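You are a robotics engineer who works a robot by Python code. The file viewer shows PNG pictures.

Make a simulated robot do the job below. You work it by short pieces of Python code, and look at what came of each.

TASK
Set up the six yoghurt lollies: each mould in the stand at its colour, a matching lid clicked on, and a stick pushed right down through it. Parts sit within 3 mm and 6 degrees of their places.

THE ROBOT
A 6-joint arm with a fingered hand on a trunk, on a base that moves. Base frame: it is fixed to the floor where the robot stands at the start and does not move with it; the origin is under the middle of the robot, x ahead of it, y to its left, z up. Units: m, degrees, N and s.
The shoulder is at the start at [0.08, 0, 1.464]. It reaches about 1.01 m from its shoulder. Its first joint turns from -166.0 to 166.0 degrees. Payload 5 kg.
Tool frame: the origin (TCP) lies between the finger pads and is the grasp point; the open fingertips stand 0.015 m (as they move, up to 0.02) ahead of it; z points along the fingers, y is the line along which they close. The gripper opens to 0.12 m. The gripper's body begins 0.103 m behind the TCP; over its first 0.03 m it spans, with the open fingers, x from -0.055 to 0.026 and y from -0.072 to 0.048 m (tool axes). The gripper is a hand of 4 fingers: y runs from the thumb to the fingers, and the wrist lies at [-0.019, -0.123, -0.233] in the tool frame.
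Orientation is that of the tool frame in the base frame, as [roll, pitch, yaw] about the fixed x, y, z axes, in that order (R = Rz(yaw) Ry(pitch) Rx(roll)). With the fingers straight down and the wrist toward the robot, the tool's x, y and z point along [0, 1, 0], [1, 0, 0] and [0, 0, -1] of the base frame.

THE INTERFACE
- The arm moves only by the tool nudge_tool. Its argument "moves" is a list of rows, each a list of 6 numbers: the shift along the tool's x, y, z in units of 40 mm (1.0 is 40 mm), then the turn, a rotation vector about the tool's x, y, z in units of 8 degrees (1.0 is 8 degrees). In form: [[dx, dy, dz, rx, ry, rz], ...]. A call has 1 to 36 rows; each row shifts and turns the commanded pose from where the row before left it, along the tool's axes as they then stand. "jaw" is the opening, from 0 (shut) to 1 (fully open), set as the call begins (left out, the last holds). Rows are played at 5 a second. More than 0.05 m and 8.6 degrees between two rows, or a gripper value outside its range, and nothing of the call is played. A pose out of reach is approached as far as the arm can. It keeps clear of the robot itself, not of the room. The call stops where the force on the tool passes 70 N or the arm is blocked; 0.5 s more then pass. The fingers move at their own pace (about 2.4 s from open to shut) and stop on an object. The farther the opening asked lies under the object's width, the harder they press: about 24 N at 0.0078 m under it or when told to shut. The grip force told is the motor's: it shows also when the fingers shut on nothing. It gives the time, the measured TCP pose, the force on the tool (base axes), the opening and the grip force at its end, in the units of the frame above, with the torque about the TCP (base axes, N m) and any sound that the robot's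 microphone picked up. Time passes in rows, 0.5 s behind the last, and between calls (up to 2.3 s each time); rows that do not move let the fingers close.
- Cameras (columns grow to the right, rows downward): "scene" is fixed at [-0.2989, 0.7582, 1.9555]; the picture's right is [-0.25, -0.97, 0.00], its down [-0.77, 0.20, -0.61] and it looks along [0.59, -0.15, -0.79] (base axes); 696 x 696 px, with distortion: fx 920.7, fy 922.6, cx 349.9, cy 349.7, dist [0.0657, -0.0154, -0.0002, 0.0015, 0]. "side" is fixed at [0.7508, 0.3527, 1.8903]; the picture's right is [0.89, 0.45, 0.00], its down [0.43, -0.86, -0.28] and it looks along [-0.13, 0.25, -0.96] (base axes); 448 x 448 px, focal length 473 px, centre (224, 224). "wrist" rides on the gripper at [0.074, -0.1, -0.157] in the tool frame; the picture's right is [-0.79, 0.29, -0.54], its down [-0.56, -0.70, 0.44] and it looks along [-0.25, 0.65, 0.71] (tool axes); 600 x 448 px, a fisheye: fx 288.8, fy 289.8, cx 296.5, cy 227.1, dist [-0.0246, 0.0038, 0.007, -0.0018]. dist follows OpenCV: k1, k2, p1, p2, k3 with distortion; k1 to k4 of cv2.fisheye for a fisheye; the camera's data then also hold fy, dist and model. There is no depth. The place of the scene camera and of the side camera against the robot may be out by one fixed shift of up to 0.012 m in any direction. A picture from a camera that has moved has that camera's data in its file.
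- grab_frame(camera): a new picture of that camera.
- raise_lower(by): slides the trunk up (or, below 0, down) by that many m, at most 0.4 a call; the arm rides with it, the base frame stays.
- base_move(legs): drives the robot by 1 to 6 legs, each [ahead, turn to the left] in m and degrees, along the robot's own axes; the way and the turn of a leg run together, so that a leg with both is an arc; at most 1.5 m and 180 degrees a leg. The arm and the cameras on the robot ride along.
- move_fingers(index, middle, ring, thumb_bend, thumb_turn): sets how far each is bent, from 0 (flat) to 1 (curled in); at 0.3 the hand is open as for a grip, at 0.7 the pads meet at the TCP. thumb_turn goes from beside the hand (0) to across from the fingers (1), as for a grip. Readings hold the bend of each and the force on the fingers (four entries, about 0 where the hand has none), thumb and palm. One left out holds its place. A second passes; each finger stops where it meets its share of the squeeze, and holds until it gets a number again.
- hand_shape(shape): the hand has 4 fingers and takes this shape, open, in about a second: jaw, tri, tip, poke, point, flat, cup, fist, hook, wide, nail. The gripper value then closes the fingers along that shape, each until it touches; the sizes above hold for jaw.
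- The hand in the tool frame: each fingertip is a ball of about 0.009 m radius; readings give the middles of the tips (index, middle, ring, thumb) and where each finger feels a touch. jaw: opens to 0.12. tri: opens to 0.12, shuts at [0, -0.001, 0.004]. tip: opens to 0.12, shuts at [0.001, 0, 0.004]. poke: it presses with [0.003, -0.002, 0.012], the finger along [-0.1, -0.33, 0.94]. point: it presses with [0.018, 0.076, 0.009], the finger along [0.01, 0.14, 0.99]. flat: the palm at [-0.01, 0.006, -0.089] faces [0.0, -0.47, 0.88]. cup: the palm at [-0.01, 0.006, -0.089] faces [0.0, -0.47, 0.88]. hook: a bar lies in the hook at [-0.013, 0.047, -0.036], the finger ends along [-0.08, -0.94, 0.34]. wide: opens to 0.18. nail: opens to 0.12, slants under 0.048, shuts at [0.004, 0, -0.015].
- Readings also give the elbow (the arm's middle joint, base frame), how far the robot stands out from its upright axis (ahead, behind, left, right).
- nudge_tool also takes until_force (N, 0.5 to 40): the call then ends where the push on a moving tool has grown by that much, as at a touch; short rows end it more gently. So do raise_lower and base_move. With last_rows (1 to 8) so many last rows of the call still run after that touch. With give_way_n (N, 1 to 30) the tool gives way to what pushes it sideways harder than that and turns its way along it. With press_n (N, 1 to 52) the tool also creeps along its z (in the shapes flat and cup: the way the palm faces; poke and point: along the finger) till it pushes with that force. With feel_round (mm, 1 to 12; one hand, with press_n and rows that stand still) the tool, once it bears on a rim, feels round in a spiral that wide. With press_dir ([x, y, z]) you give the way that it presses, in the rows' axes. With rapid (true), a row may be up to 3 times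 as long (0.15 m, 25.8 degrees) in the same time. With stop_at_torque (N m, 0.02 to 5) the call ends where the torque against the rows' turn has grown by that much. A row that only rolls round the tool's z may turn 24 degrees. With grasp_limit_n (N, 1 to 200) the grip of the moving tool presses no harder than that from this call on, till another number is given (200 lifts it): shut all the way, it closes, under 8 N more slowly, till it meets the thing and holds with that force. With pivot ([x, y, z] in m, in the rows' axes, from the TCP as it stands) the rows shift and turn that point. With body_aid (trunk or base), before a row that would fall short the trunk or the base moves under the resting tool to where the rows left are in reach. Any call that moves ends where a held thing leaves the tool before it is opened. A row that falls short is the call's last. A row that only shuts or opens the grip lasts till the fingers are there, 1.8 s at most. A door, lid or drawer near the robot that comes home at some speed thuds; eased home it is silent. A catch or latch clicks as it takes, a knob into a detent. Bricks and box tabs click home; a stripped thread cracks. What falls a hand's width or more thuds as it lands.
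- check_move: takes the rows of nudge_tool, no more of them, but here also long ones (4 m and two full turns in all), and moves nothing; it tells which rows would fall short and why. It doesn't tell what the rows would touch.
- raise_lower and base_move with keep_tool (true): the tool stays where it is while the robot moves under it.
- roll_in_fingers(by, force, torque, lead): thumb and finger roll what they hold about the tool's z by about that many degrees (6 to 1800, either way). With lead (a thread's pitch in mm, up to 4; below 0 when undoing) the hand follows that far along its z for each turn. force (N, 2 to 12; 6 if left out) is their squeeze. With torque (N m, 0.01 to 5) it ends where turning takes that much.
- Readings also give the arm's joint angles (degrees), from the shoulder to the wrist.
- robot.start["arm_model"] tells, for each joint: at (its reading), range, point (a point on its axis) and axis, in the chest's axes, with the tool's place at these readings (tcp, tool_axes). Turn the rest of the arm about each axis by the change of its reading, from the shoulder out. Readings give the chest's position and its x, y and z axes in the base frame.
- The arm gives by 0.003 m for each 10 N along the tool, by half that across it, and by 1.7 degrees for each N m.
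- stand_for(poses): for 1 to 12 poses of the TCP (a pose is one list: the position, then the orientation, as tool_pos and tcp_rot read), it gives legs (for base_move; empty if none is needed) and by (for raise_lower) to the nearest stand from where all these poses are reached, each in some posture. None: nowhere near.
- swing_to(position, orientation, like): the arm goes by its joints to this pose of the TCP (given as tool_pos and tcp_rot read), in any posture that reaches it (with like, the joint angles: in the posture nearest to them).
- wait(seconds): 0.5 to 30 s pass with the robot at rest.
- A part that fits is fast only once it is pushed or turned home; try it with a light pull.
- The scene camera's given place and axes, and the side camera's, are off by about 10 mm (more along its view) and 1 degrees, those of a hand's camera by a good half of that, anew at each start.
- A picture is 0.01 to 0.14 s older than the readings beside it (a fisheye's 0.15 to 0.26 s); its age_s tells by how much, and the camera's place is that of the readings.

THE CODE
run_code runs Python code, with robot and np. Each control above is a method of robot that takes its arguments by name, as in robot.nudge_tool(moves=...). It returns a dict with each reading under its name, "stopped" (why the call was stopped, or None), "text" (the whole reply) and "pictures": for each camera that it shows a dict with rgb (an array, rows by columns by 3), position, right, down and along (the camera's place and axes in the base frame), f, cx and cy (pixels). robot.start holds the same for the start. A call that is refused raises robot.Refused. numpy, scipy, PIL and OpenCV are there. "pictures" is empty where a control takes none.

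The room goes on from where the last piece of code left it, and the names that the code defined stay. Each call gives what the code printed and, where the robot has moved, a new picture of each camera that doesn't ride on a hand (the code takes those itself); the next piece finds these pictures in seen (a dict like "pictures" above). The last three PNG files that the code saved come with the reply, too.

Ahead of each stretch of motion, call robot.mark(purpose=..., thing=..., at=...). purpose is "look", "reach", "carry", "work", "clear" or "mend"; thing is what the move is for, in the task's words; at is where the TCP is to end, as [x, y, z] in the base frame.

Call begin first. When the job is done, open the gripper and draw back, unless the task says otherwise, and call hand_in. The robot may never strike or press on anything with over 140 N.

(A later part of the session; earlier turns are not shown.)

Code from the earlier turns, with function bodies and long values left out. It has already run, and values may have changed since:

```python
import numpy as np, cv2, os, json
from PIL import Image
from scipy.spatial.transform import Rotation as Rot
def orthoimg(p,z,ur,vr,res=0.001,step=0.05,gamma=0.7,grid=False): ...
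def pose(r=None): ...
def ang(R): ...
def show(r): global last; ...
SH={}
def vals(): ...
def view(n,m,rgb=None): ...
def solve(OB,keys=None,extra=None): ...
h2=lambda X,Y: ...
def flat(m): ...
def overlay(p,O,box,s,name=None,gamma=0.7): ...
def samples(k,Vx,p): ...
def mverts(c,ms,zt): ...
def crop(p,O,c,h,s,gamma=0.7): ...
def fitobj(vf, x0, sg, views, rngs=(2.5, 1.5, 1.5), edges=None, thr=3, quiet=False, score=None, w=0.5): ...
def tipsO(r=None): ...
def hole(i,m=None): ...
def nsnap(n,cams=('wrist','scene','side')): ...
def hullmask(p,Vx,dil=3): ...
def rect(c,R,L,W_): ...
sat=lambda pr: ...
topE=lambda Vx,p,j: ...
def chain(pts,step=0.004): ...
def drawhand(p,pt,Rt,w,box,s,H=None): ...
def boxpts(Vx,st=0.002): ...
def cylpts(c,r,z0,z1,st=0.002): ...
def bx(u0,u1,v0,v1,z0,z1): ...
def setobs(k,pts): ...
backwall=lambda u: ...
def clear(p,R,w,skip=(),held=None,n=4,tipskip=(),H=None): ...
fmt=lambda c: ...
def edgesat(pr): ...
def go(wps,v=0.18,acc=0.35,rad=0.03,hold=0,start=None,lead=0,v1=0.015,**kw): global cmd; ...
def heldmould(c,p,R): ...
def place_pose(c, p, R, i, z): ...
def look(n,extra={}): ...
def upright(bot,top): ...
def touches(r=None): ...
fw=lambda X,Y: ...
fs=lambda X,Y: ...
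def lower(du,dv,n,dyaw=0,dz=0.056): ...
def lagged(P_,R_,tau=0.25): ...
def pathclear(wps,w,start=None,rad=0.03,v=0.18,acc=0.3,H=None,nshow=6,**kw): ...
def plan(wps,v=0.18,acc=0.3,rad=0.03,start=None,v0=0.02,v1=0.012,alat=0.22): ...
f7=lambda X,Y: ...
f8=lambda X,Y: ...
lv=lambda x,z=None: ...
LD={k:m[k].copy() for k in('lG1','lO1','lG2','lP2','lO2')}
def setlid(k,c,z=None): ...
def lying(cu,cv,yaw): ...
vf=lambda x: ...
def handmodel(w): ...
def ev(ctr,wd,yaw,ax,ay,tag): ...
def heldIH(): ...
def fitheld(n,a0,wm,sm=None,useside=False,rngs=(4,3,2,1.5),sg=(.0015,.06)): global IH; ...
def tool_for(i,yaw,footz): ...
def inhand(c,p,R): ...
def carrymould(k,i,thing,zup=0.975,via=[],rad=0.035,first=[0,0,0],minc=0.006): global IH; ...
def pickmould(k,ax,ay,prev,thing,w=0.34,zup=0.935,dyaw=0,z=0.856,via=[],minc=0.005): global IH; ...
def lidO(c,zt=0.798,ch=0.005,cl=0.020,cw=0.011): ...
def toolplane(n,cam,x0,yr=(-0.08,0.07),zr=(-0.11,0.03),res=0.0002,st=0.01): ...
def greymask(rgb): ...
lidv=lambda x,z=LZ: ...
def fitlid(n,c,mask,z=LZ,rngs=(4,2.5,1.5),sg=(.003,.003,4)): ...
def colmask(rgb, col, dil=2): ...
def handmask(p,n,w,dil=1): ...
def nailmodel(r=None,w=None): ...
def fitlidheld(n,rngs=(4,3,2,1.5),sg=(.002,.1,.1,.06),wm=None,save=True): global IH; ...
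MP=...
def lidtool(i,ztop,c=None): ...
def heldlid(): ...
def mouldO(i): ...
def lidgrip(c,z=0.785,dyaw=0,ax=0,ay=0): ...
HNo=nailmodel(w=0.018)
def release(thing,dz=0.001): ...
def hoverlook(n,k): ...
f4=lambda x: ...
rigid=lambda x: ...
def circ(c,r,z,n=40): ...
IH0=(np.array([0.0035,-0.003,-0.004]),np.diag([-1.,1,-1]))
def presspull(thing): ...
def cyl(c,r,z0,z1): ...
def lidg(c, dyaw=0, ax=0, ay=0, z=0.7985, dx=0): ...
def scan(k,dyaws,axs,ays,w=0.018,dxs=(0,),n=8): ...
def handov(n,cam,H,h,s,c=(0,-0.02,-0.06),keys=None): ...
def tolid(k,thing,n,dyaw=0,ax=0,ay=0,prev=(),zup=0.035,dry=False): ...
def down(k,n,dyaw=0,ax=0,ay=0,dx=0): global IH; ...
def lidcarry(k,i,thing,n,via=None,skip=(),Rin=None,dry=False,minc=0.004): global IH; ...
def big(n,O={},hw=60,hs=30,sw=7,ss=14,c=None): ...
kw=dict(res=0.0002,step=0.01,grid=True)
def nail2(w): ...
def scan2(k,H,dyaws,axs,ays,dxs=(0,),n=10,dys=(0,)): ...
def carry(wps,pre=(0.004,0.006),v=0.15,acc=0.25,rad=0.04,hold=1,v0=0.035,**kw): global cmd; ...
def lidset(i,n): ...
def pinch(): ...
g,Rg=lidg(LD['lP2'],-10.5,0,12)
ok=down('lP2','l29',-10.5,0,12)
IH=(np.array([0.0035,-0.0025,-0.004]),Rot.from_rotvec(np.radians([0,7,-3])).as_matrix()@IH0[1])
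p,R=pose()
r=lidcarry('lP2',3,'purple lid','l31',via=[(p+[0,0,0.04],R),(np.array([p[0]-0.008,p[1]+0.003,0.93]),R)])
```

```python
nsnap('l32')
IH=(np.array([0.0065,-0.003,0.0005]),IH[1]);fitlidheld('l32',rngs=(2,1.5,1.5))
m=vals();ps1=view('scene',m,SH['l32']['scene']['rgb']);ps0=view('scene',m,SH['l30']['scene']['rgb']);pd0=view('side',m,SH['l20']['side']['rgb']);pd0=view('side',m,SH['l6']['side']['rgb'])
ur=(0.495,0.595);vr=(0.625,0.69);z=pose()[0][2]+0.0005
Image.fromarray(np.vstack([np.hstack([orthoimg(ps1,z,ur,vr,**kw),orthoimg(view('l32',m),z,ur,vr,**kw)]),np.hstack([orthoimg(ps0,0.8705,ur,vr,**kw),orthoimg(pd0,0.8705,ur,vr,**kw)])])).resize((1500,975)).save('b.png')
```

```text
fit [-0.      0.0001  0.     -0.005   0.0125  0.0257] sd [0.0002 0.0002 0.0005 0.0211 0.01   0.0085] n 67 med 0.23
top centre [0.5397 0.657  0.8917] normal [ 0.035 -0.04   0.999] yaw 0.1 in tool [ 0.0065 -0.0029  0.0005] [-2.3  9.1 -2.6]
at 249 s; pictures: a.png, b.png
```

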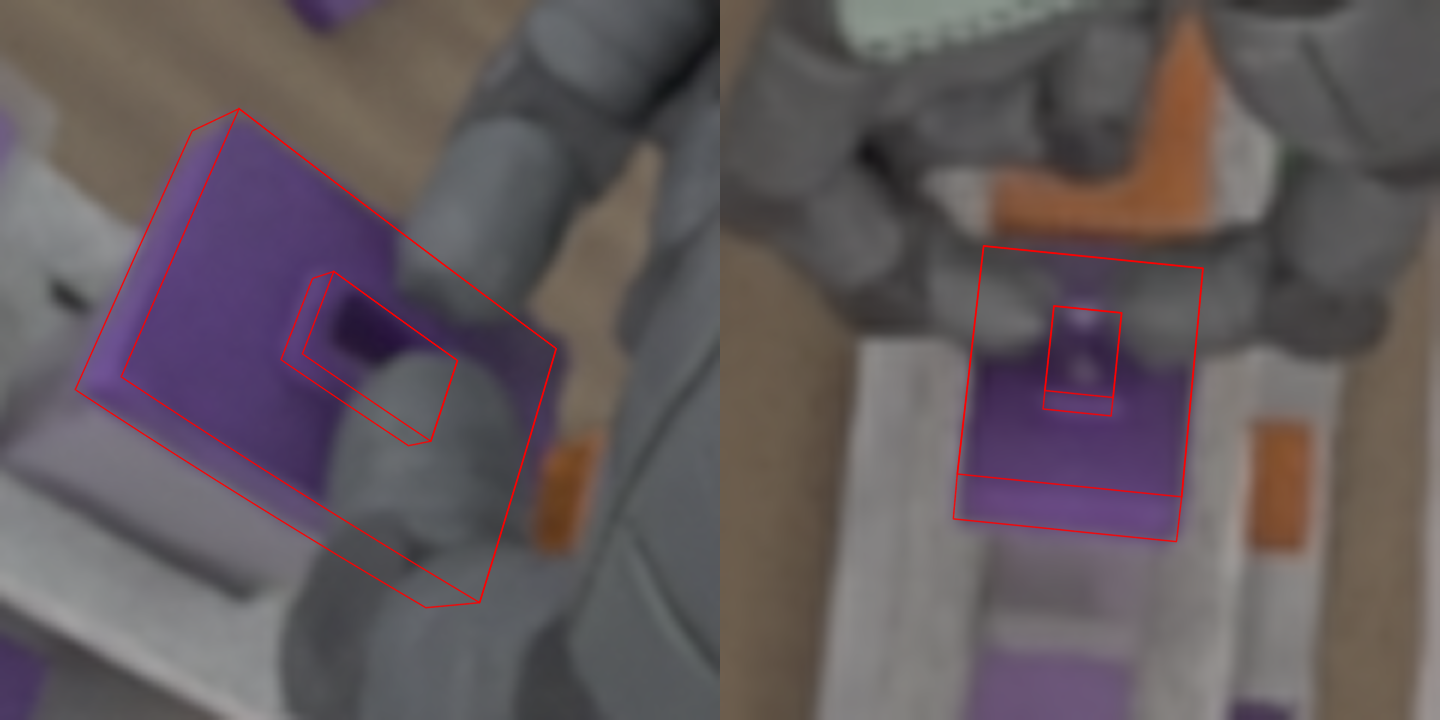

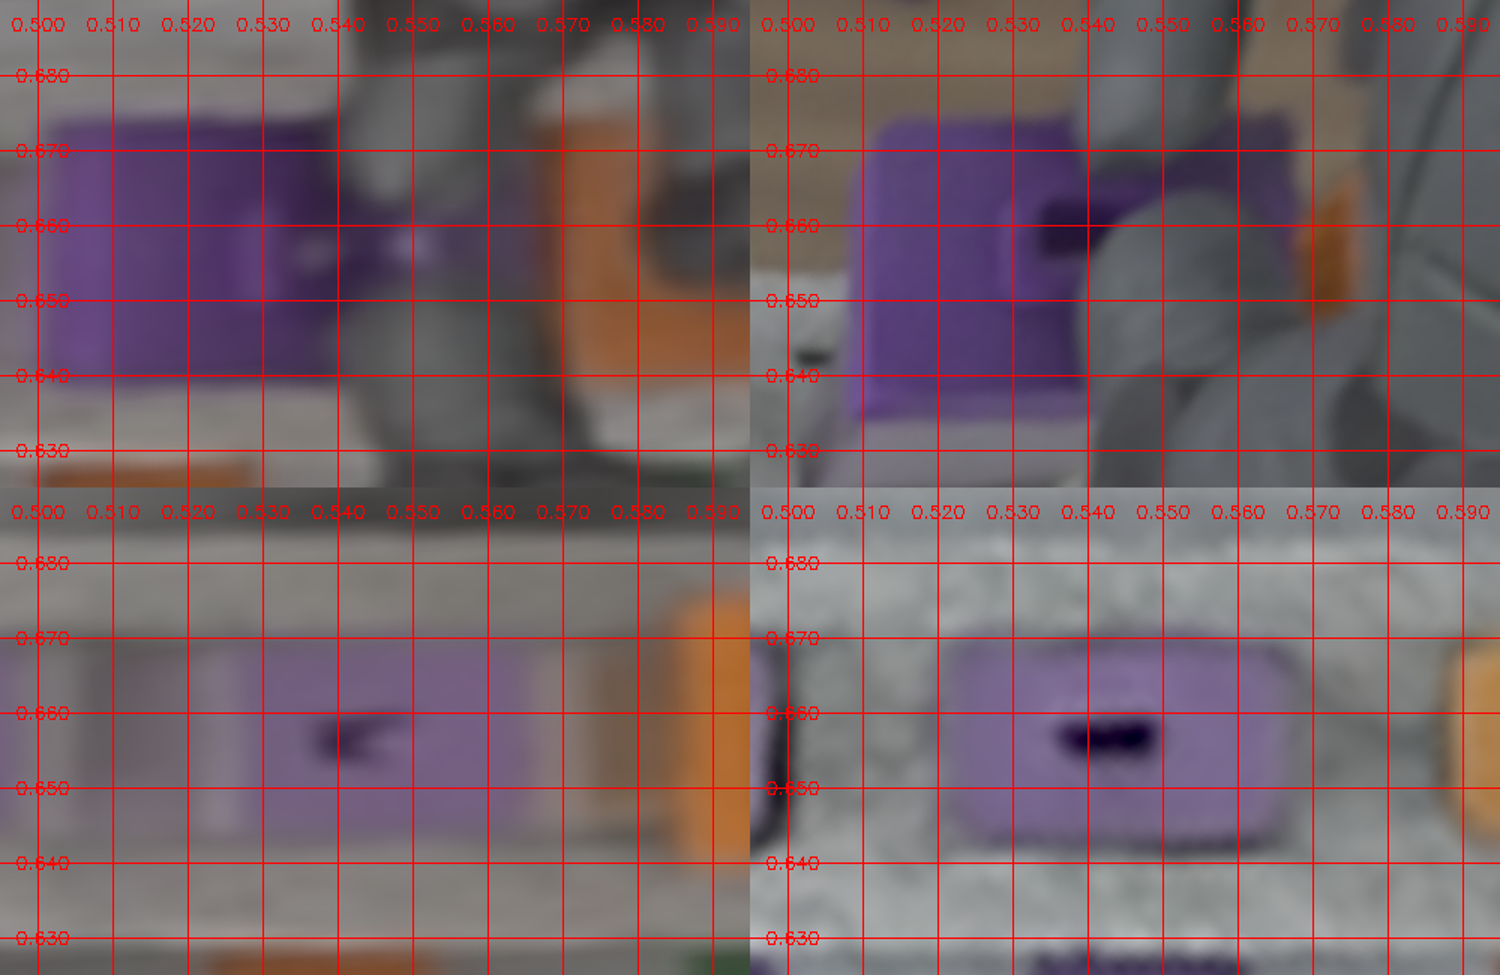

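```python
IH=(IH[0],Rot.from_rotvec(np.radians([-1.2,8.5,-2.8])).as_matrix()@IH0[1])
r=lidset(3,'l33')
if 'snap' in r['text']:
    r=presspull('purple lid');nsnap('l34');fitlidheld('l34');setlid('lP2',MP[3],0.882)
```

```text
t 250.9 p [0.5517 0.66   0.8805] yaw,zu,zv [86.6  8.5 -1.7] F [ 0.1  0.4 -1.5] w 0.0048 gf 2.6 ff [3.2, 0.0, 0.0, 0.0, 2.9, 0.1] stop stopped in row 8: the force on the tool changed by as much as was asked; the commanded pose now lies on the row's line, as far along as the tool got
   | touch: [[0.0003, 0.0035, -0.0075], -, -, [-0.001, -0.0101, -0.007]]
   | joints allow a turn about the tool's z of: [90.0, -60.0]
   | heard: snap
   | stopped in row 8: the force on the tool changed by as much as was asked; the commanded pose now lies on the row's line, as far along as the tool got
   rows 8 err mm [1.9 0.6 2.6] deg [ 0.27 -0.07  0.47] q [-26.5, -2.6, 0.0, 126.0, 5.4, -87.1, -21.7]
  fit [ 0.0008 -0.0006 -0.0034  0.0284 -0.0428  0.0385] sd [0.0001 0.0002 0.0004 0.0149 0.008  0.0073] n 80 med 0.24
top centre [0.5428 0.6561 0.8824] normal [-0.041  0.029  0.999] yaw -2.8 in tool [ 0.0073 -0.0035 -0.0029] [ 0.3  6.1 -0.5]
t 252.2 p [0.5505 0.6611 0.8807] yaw,zu,zv [86.6  8.4 -1.4] F [ 2.  -0.1  7.7] w 0.0065 gf 4.8 ff [7.3, 0.1, 0.0, 0.0, 10.3, 0.1] stop None
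   | mean force: [1.4, -0.29, 5.39]
   | touch: [[0.0005, 0.0047, -0.0077], -, -, [0.0014, -0.0101, -0.0074]]
   | joints allow a turn about the tool's z of: [90.0, -60.0]
t 253.6 p [0.5508 0.6589 0.8814] yaw,zu,zv [86.6  8.4 -1.7] F [-0.1  0.1 -0.5] w 0.0049 gf 2.8 ff [3.1, 0.0, 0.0, 0.0, 3.9, 0.0] stop None
   | mean force: [0.04, 0.13, -0.31]
   | touch: [[-0.0008, 0.0042, -0.0077], -, -, [0.0004, -0.0092, -0.0075]]
   | joints allow a turn about the tool's z of: [90.0, -60.0]
  fit [-0.0003 -0.0001  0.0007 -0.0115 -0.0178 -0.0058] sd [0.0001 0.0002 0.0004 0.0152 0.008  0.0068] n 80 med 0.19
top centre [0.5425 0.6556 0.8825] normal [-0.059  0.019  0.998] yaw -2.4 in tool [ 0.007  -0.0036 -0.0022] [-0.3  5.  -0.9]
at 254 s; pictures: scene, side, a.png
```

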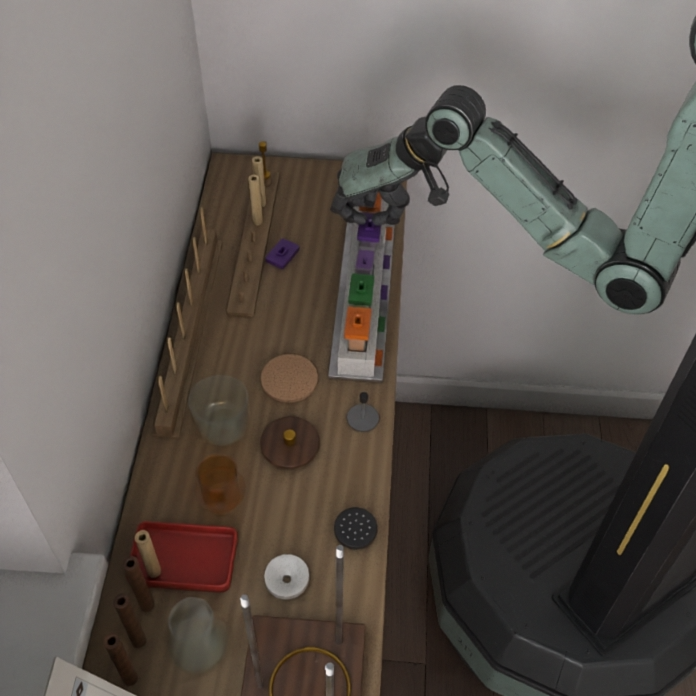

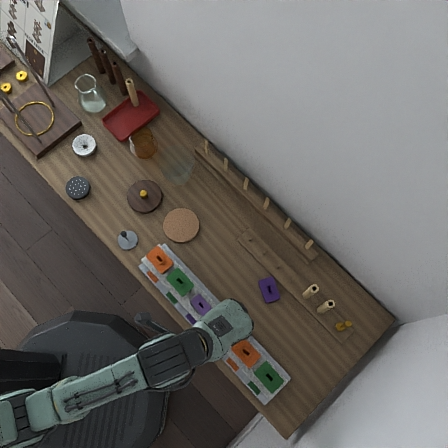

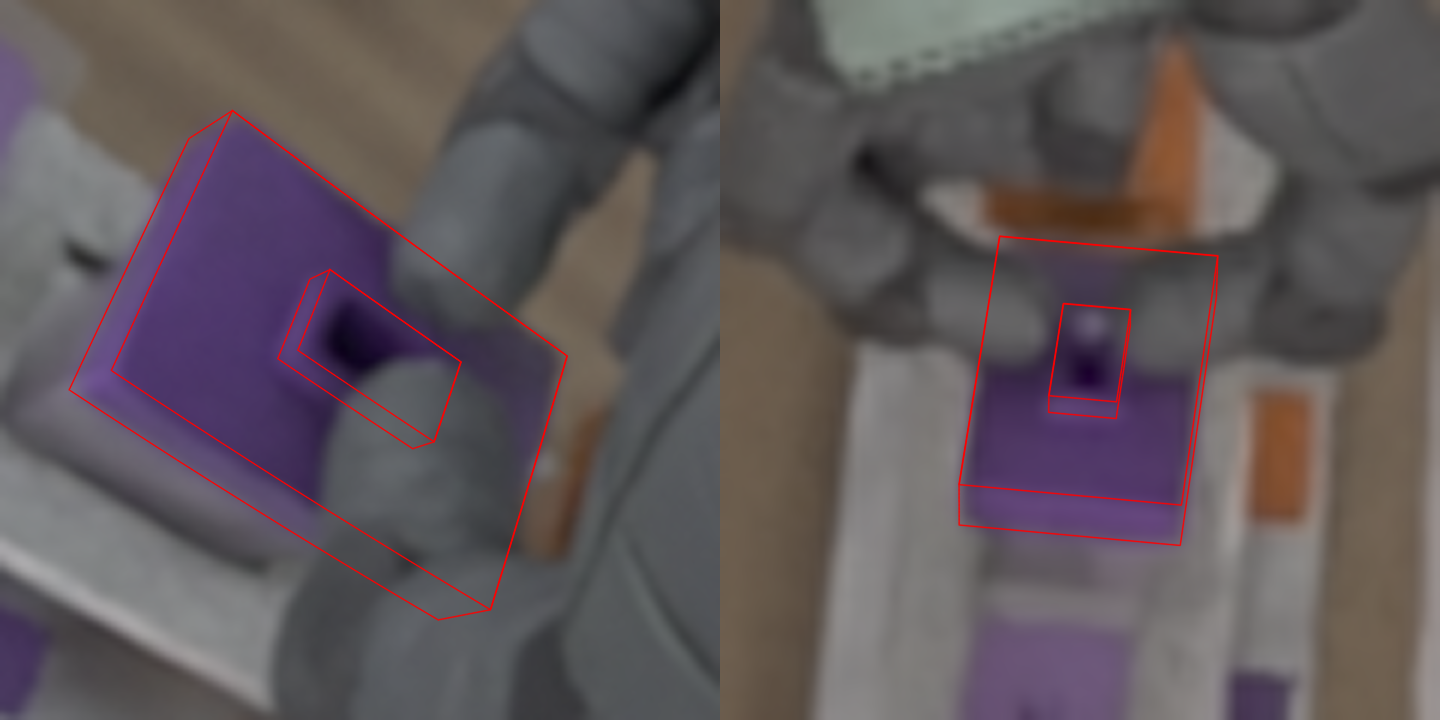

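```python
p,R=pose();up=R.T@np.array([0,0,1.])*0.002/0.04
r=show(robot.nudge_tool(moves=[list(map(float,np.r_[up,0,0,0]))]+[[0]*6]*4));nsnap('l35');fitlidheld('l35',save=False)
tolid('lP1','purple lid','l36',8,1.5,0,prev=('lP2','mP1'),dry=True)
```

```text
t 254.7 p [0.5503 0.6595 0.8826] yaw,zu,zv [86.6  8.4 -1.7] F [-0.4 -0.  -0.4] w 0.0048 gf 3.1 ff [3.0, 0.1, 0.0, 0.0, 3.2, 0.0] stop None
   | mean force: [-0.2, -0.02, -0.95]
   | touch: [[-0.0014, 0.0036, -0.007], -, -, [0.0007, -0.0116, -0.0065]]
   | joints allow a turn about the tool's z of: [90.0, -60.0]
  fit [ 0.0001 -0.0003 -0.0002 -0.0014 -0.0049  0.0048] sd [0.0001 0.0002 0.0004 0.0157 0.0081 0.007 ] n 81 med 0.22
top centre [0.5424 0.6559 0.8846] normal [-0.064  0.017  0.998] yaw -2.6 in tool [ 0.0072 -0.0039 -0.0024] [-0.4  4.8 -0.6]
rows 13 path clearance: ring/tube1 20 itip/lO2 32 index/pegs 33 ttip/lP1 36 itip/mO2 38 ttip/mP2 44
at grasp index/pegs 6 itip/board 6 index/board 9 thumb/table 9 itip/pegs 9 mid/pegs 14 index/table 15
at 255 s; pictures: scene, side
```

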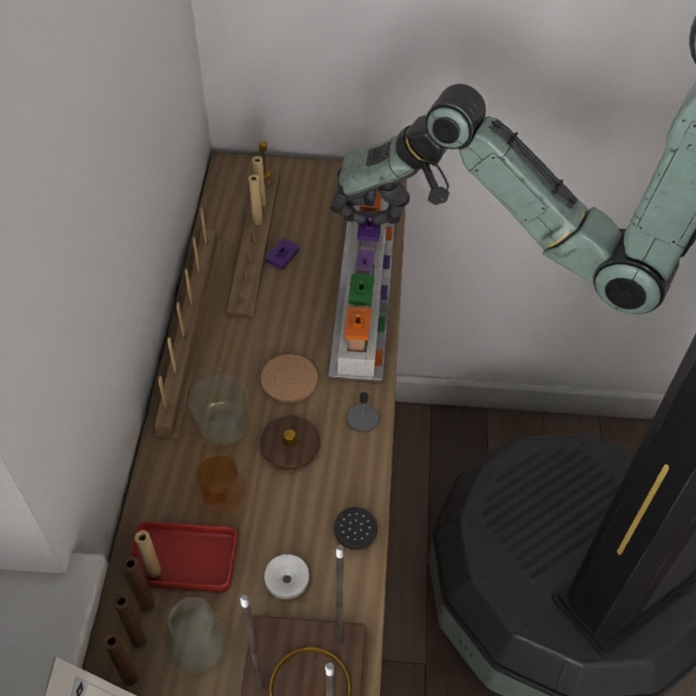

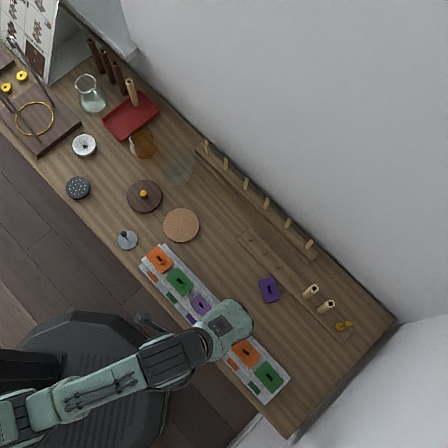

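```python
r=release('purple lid',0.0025)
if max(r['finger forces'])<0.5: c=tolid('lP1','purple lid','l36',7,1.5,0,prev=('lP2','mP1'))
```

```text
t 255.6 p [0.5488 0.6605 0.8803] yaw,zu,zv [86.6  8.4 -1.7] F [-0.2  0.2 -0.4] w 0.0099 gf 0.1 ff [0.1, 0.0, 0.1, 0.0, 0.0, 0.1] stop None
   | joints allow a turn about the tool's z of: [90.0, -60.0]
rows 13 path clearance: ring/tube1 20 index/pegs 33 itip/lO2 33 ttip/lP1 36 ttip/mP2 37 itip/mO2 38
at grasp index/pegs 5 itip/board 6 index/board 9 itip/pegs 9 thumb/table 9 mid/pegs 15 index/table 15
t 258.5 p [0.5519 0.8027 0.8352] yaw,zu,zv [72.7  0.4  1.5] F [-0.7  0.2  0.1] w 0.0181 gf 0.0 ff [0.1, 0.0, 0.1, 0.0, 0.0, 0.1] stop None
   | joints allow a turn about the tool's z of: [110.0, -150.0]
   rows 13 err mm [-0.1 -0.9 -0.3] deg [ 0.    0.11 -0.2 ] q [-32.7, 11.6, 0.0, 99.6, 0.1, -72.7, -0.1]
  fit [  0.5476   0.8017 -25.2012] sd [0.0001 0.0001 0.3998] n 59 med 0.17
at 259 s; pictures: scene, side, a.png
```

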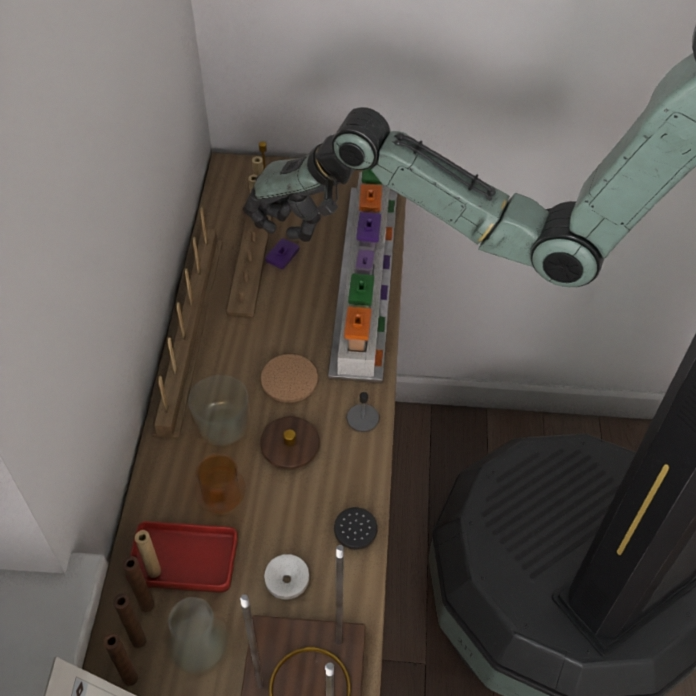

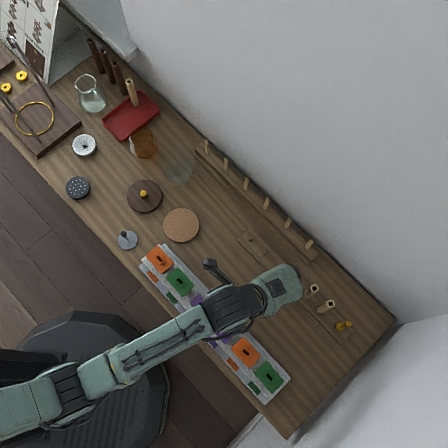

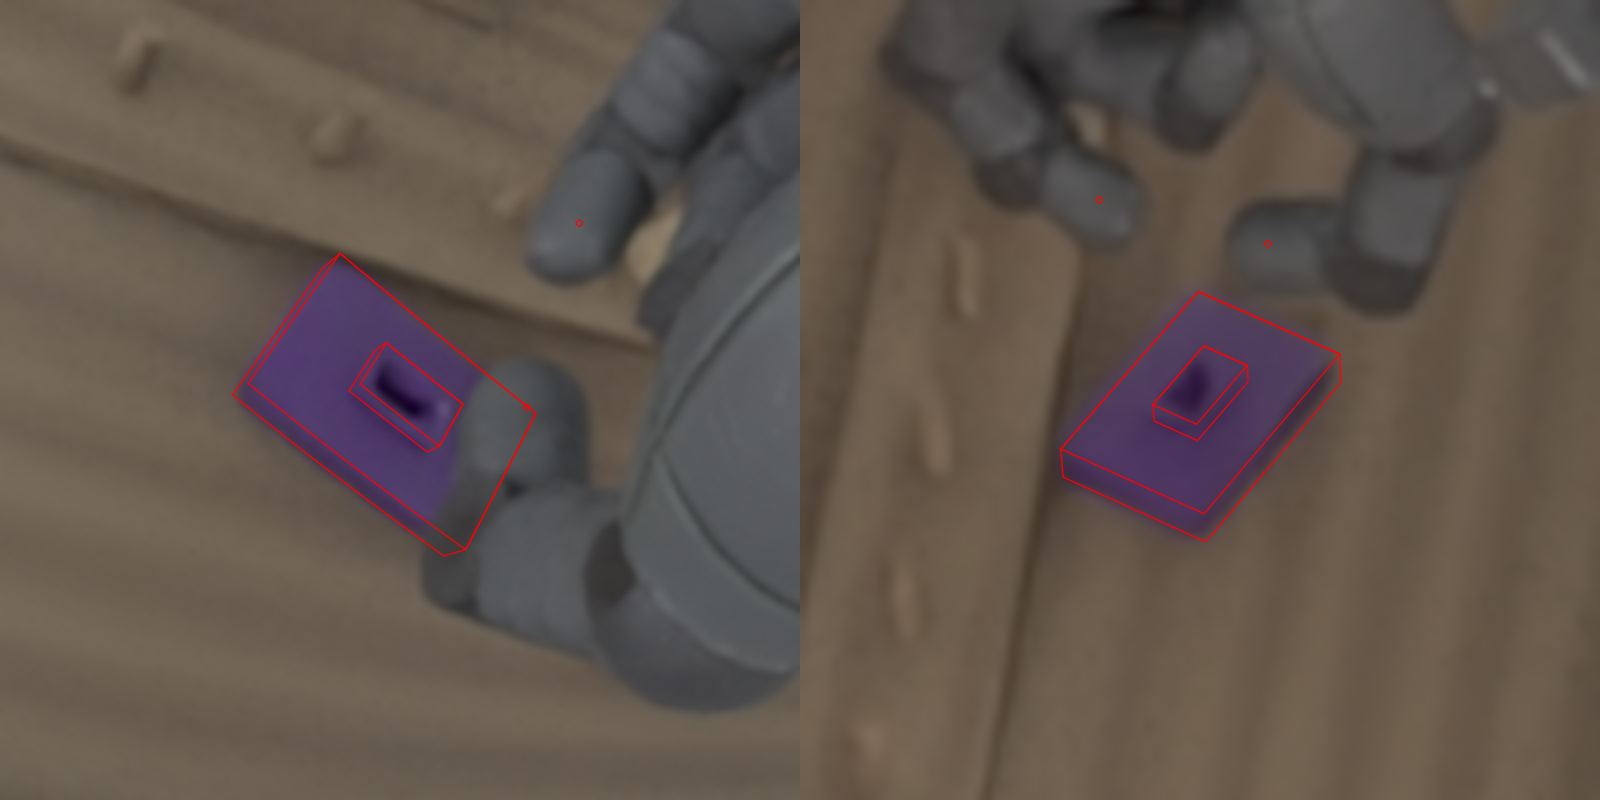

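```python
LD['lP1']=np.array([0.5477,0.8019,-25.0])
g,Rg=lidg(LD['lP1'],5,1.5,0);print(fmt(clear(g,Rg,0,skip=('lP1',),H=HNo,n=4)))
ok=down('lP1','l37',5,1.5,0)
if ok:
    r=pinch();s=nsnap('l38');fitlidheld('l38')
```

```text
index/pegs 5 itip/board 7 index/board 9 thumb/table 9
t 261.5 p [0.5523 0.8018 0.7932] yaw,zu,zv [70.   0.3  1.4] F [-0.8 -0.2  0.9] w 0.0185 gf 0.0 ff [0.8, 0.0, 0.0, 0.0, 0.0, 0.0] stop stopped in row 12: the force on the tool changed by as much as was asked; the commanded pose now lies on the row's line, as far along as the tool got
   | touch: [[0.0093, 0.0131, -0.0052], -, -, -]
   | joints allow a turn about the tool's z of: [140.0, -130.0]
   | stopped in row 12: the force on the tool changed by as much as was asked; the commanded pose now lies on the row's line, as far along as the tool got
   rows 12 err mm [ 0.6 -0.6  8.7] deg [0.1  0.2  0.01] q [-33.4, 10.3, 0.0, 94.1, -2.1, -66.1, 3.5]
touch offset [ 0.6 -0.6 -0.3] [0.0032, 0.0188, -0.0143] [0.003, -0.019, -0.0165]
t 262.2 p [0.5523 0.8014 0.793 ] yaw,zu,zv [70.   0.4  1.3] F [-0.2  0.2  3. ] w 0.0186 gf 0.2 ff [1.8, 0.0, 0.0, 0.0, 0.9, 0.0] stop None
   | mean force: [-0.12, 0.35, 2.14]
   | touch: [[0.0094, 0.0133, -0.0059], -, -, [0.0027, -0.0194, -0.0062]]
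   | joints allow a turn about the tool's z of: [140.0, -130.0]
t 263.5 p [0.5529 0.803  0.7918] yaw,zu,zv [69.9  0.4  1.3] F [ 0.  -0.6  3.7] w 0.0091 gf 4.8 ff [4.5, 0.0, 0.0, 0.1, 5.1, 0.1] stop None
   | mean force: [0.29, 0.08, 3.0]
   | touch: [[0.0063, 0.0059, -0.0108], -, -, [-0.0001, -0.0087, -0.0077]]
   | joints allow a turn about the tool's z of: [140.0, -130.0]
[0.0046, 0.0131, -0.0146] [0.0031, -0.0154, -0.0174]
  fit [-0.0005  0.0023  0.0006 -0.0136  0.0091  0.0669] sd [0.0002 0.0003 0.0006 0.0188 0.0144 0.0084] n 63 med 0.18
top centre [0.5492 0.8026 0.7968] normal [ 0.003 -0.016  1.   ] yaw -23.8 in tool [ 0.0039 -0.0007 -0.0044] [0.6 0.4 3.8]
at 264 s; pictures: scene, side, b.png, a.png
```

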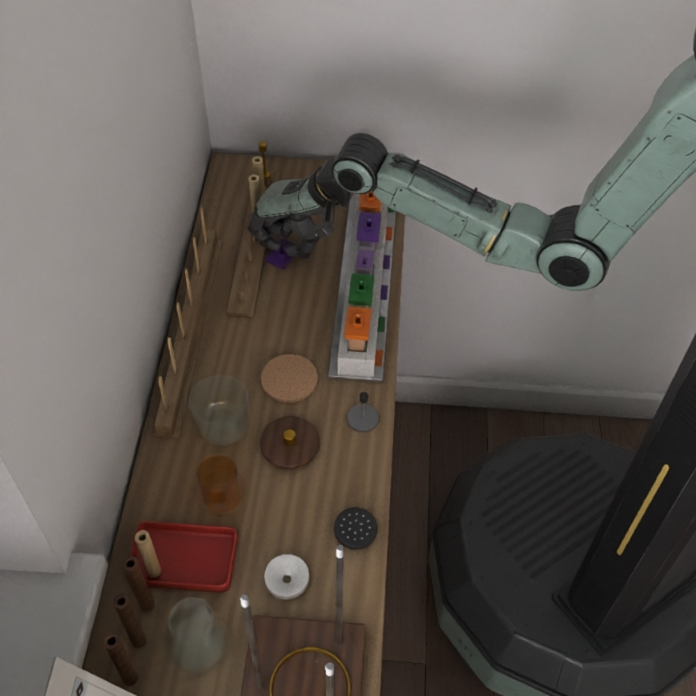

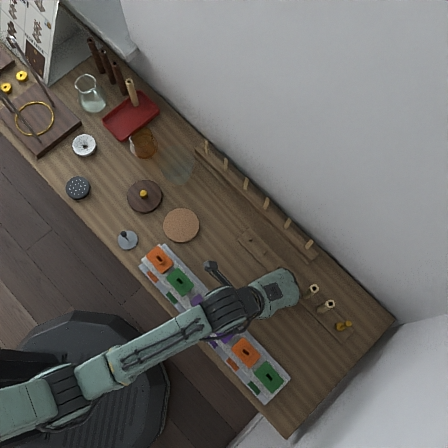

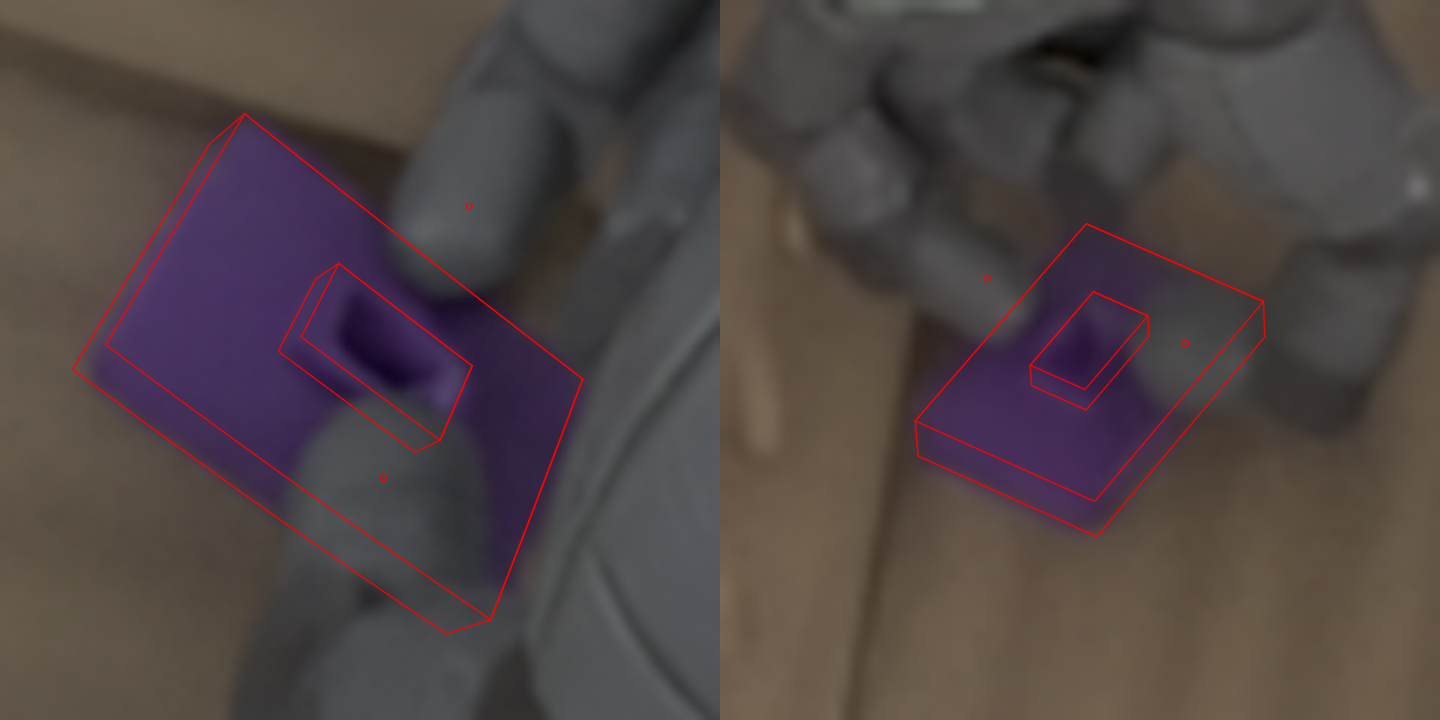

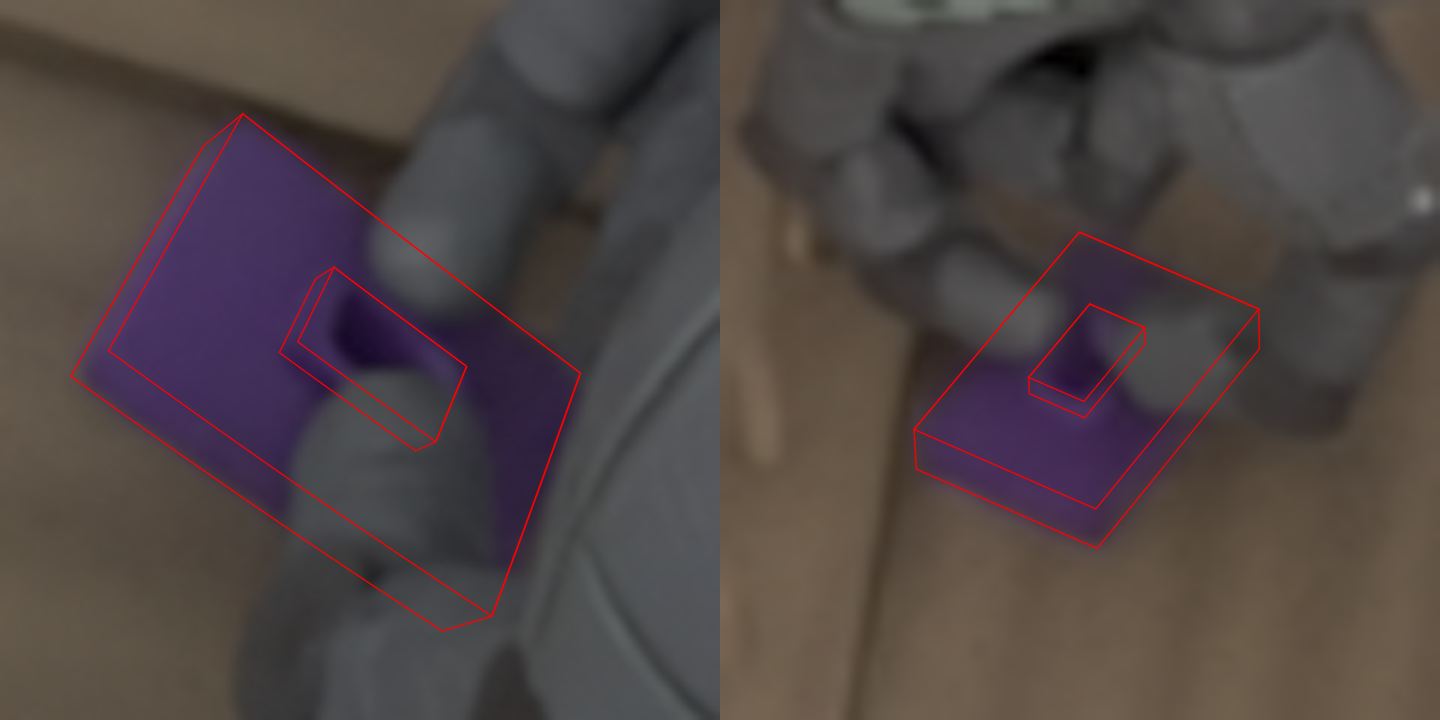

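```python
IH=(np.array([0.0037,-0.002,-0.0035]),Rot.from_rotvec(np.radians([0,-3,-2])).as_matrix()@IH0[1])
p,R=pose()
r=lidcarry('lP1',2,'purple lid','l39',via=[(p+[0,-0.002,0.04],R),(np.array([p[0]-0.008,p[1]-0.01,0.925]),R)],minc=0.002)
```

```text
rows 15 path clearance: index/pegs 5 held/board 5 thumb/table 8 held/mP2 11 held/lG1 15 held/lP2 16 held/mP1 21 palm/tube1 21
at place ttip/mP2 7 itip/mP2 7 thumb/mP2 21 index/mP2 22 ring/lP2 26 mid/mP2 28
t 267.1 p [0.4769 0.6582 0.894 ] yaw,zu,zv [86.5 -3.  -0.1] F [ 0.6 -0.7  0.7] w 0.0075 gf 5.1 ff [3.8, 0.0, 0.1, 0.0, 3.9, 0.1] stop None
   | touch: [[0.0002, 0.0061, -0.0084], -, -, [-0.0022, -0.0088, -0.0068]]
   | joints allow a turn about the tool's z of: [70.0, -60.0]
   rows 17 err mm [-2.  -1.5 -1.3] q [-30.5, -4.1, 0.0, 129.7, 11.9, -90.4, -11.2]
  fit [-0.0003  0.0004  0.0006 -0.0148 -0.2757  0.0013] sd [0.0001 0.0003 0.0004 0.0231 0.0158 0.0089] n 67 med 0.33
top centre [0.4739 0.6563 0.8976] normal [-0.272  0.005  0.962] yaw -1.6 in tool [ 0.0034 -0.0016 -0.0029] [ -0.6 -18.8  -1.9]
[0.0045, 0.012, -0.015] [0.0031, -0.0154, -0.0174]
at 267 s; pictures: scene, side, a.png
```

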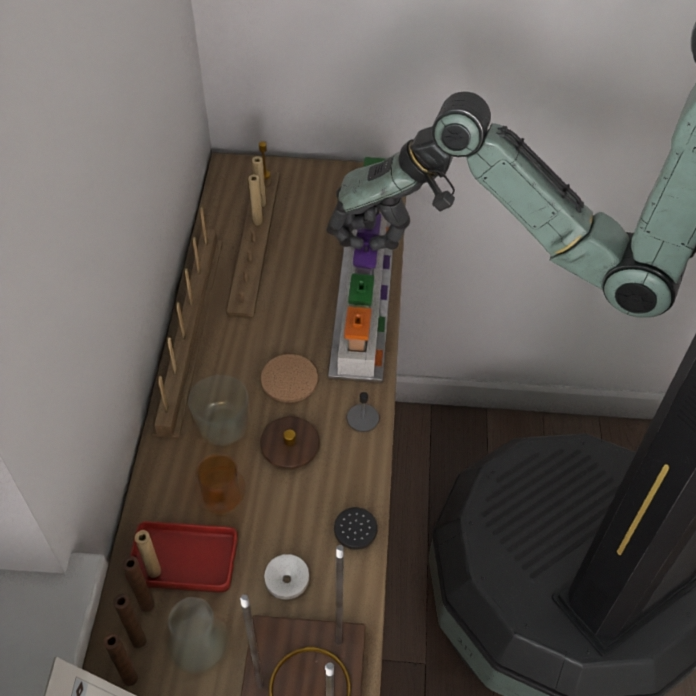

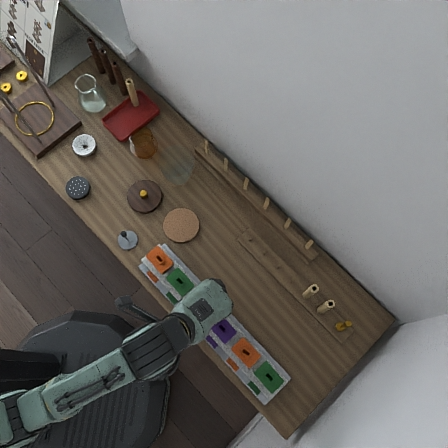

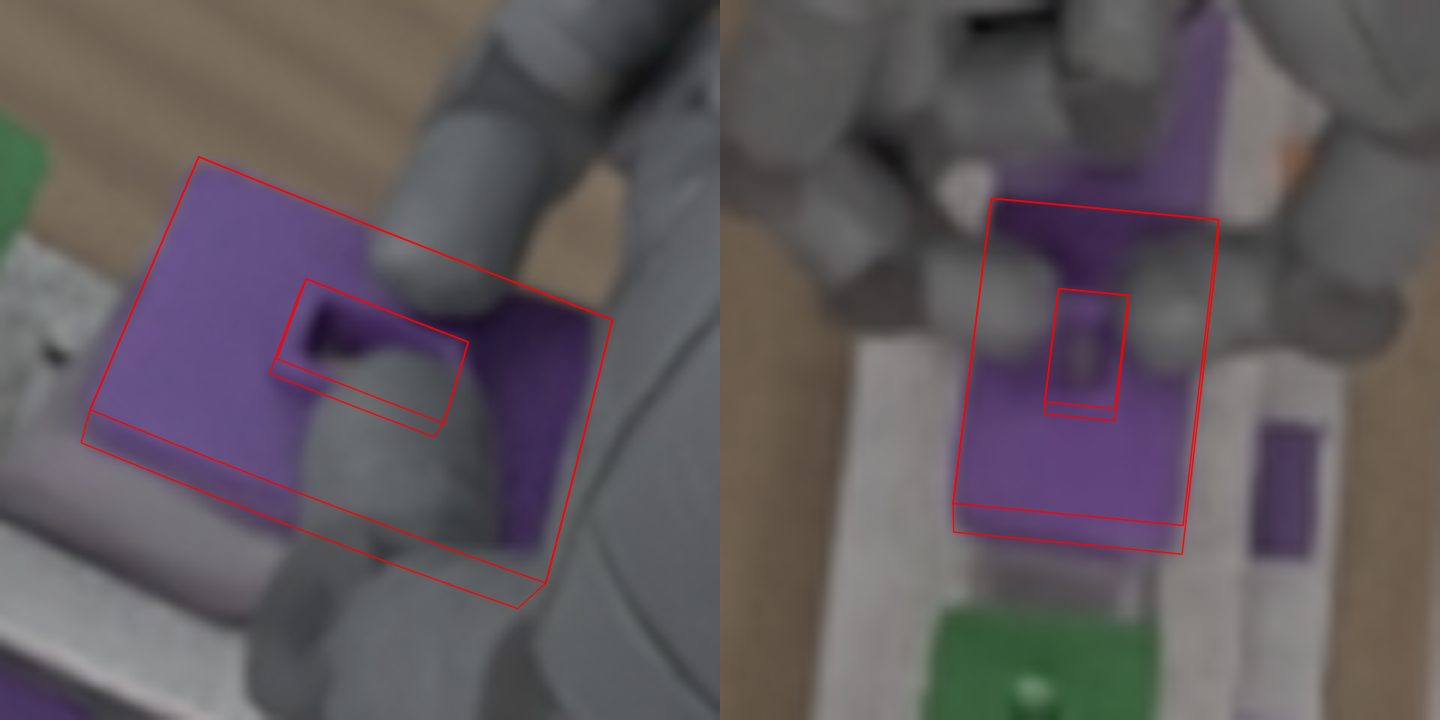

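```python
p1,R1=lidtool(2,0.8935);print(fmt(clear(*lidtool(2,0.881),0,skip=('lP1',),H=HNo,n=6)))
r=go([(p1,R1)],v=0.1,hold=1);nsnap('l40');fitlidheld('l40')
```

```text
ttip/mP2 6 itip/mP2 6 ring/lP2 10 ring/mP1 19 thumb/mP2 21 index/mP2 21
t 268.4 p [0.4789 0.6596 0.8915] yaw,zu,zv [ 86.7 -18.7   0.5] F [ 0.1  0.7 -0.2] w 0.0075 gf 5.1 ff [3.7, 0.0, 0.1, 0.0, 3.8, 0.1] stop None
   | touch: [[-0.0001, 0.006, -0.0078], -, -, [-0.0021, -0.0081, -0.007]]
   | joints allow a turn about the tool's z of: [70.0, -60.0]
   rows 6 err mm [1.3 0.3 1.9] deg [-0.3  -0.1  -0.06] q [-20.4, -1.9, 0.0, 123.7, 29.5, -92.7, -10.8]
  fit [-0.0005  0.0006  0.0015 -0.0181  0.006  -0.0114] sd [0.0001 0.0002 0.0003 0.0197 0.0152 0.0095] n 64 med 0.12
top centre [0.4768 0.6588 0.8941] normal [ 0.002 -0.025  1.   ] yaw -1.3 in tool [ 0.0028 -0.001  -0.0014] [ -1.7 -18.5  -2.4]
at 268 s; pictures: scene, side, a.png
```

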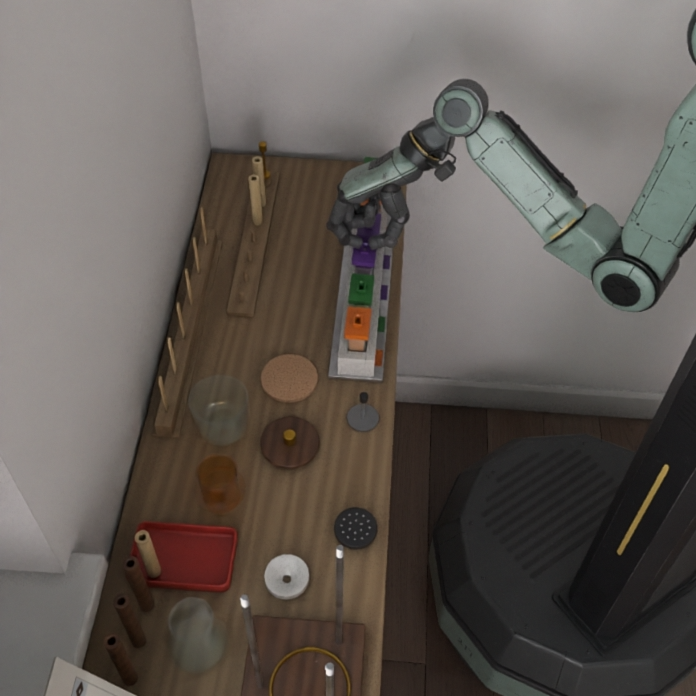

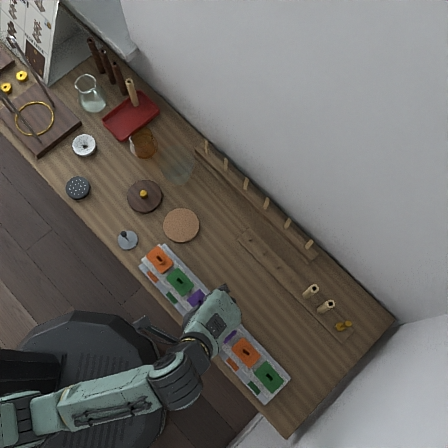

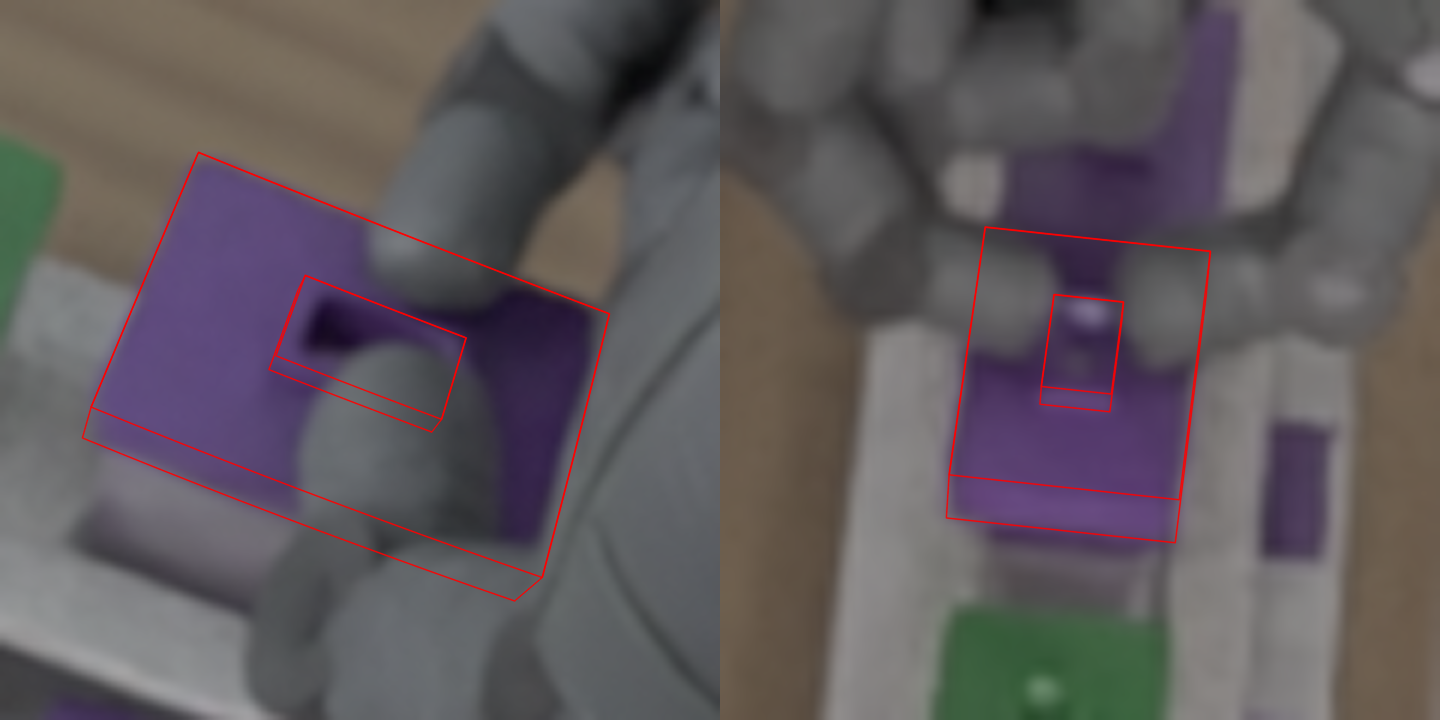

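```python
IH=(IH[0]+[0.0003,-0.0002,-0.0005],Rot.from_rotvec(np.radians([-1,-18.5,-2.3])).as_matrix()@IH0[1])
p1,R1=lidtool(2,0.8905);r=go([(p1,R1),(p1-[0,0,0.014],R1)],v=0.016,rad=0.001,until_force=2)
nsnap('l41');fitlidheld('l41')
if 'snap' in r['text']:
    r=presspull('purple lid');nsnap('l42');fitlidheld('l42');setlid('lP1',MP[2],0.882)
```

```text
t 270.1 p [0.4765 0.6596 0.8778] yaw,zu,zv [ 86.6 -18.5  -0.2] F [-0.4  0.3 -0.2] w 0.0082 gf 4.9 ff [3.7, 0.0, 0.1, 0.0, 3.6, 0.1] stop stopped in row 6: the force on the tool changed by as much as was asked; the commanded pose now lies on the row's line, as far along as the tool got
   | touch: [[0.0, 0.0055, -0.0084], -, -, [-0.0016, -0.0081, -0.0069]]
   | joints allow a turn about the tool's z of: [70.0, -70.0]
   | heard: snap
   | stopped in row 6: the force on the tool changed by as much as was asked; the commanded pose now lies on the row's line, as far along as the tool got
   rows 6 err mm [-1.2  0.7  4.2] deg [ 0.06 -0.08 -0.24] q [-20.7, -2.6, 0.0, 122.2, 29.0, -91.2, -11.5]
  fit [ 0.0004 -0.0003 -0.0014  0.0729  0.0291  0.0093] sd [0.0001 0.0002 0.0004 0.0172 0.0145 0.009 ] n 60 med 0.21
top centre [0.4745 0.6588 0.8826] normal [0.031 0.069 0.997] yaw -0.5 in tool [ 0.0035 -0.0015 -0.0033] [  3.2 -16.7  -2.4]
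t 271.2 p [0.4779 0.6605 0.8765] yaw,zu,zv [ 86.7 -18.4   0.2] F [-0.8  1.5  8.5] w 0.008 gf 5.5 ff [8.6, 0.0, 0.0, 0.1, 5.6, 0.1] stop None
   | mean force: [0.05, 0.61, 5.55]
   | touch: [[0.0019, 0.0059, -0.0087], -, -, [-0.0005, -0.0079, -0.0083]]
   | joints allow a turn about the tool's z of: [70.0, -70.0]
t 272.7 p [0.4774 0.659  0.8794] yaw,zu,zv [ 86.7 -18.4  -0. ] F [-0.1  0.7 -1.2] w 0.0063 gf 4.7 ff [5.0, 0.0, 0.0, 0.1, 4.9, 0.1] stop None
   | mean force: [-0.15, 0.16, -0.78]
   | touch: [[0.0011, 0.006, -0.0071], -, -, [-0.0009, -0.0068, -0.007]]
   | joints allow a turn about the tool's z of: [70.0, -70.0]
  fit [-0.0001  0.0005  0.0014  0.021  -0.0173 -0.0072] sd [0.0001 0.0002 0.0003 0.015  0.013  0.0079] n 64 med 0.19
top centre [0.4746 0.6573 0.882 ] normal [0.015 0.085 0.996] yaw 0.2 in tool [ 0.0034 -0.001  -0.0019] [  4.3 -17.7  -3. ]
at 273 s; pictures: scene, side, a.png
```

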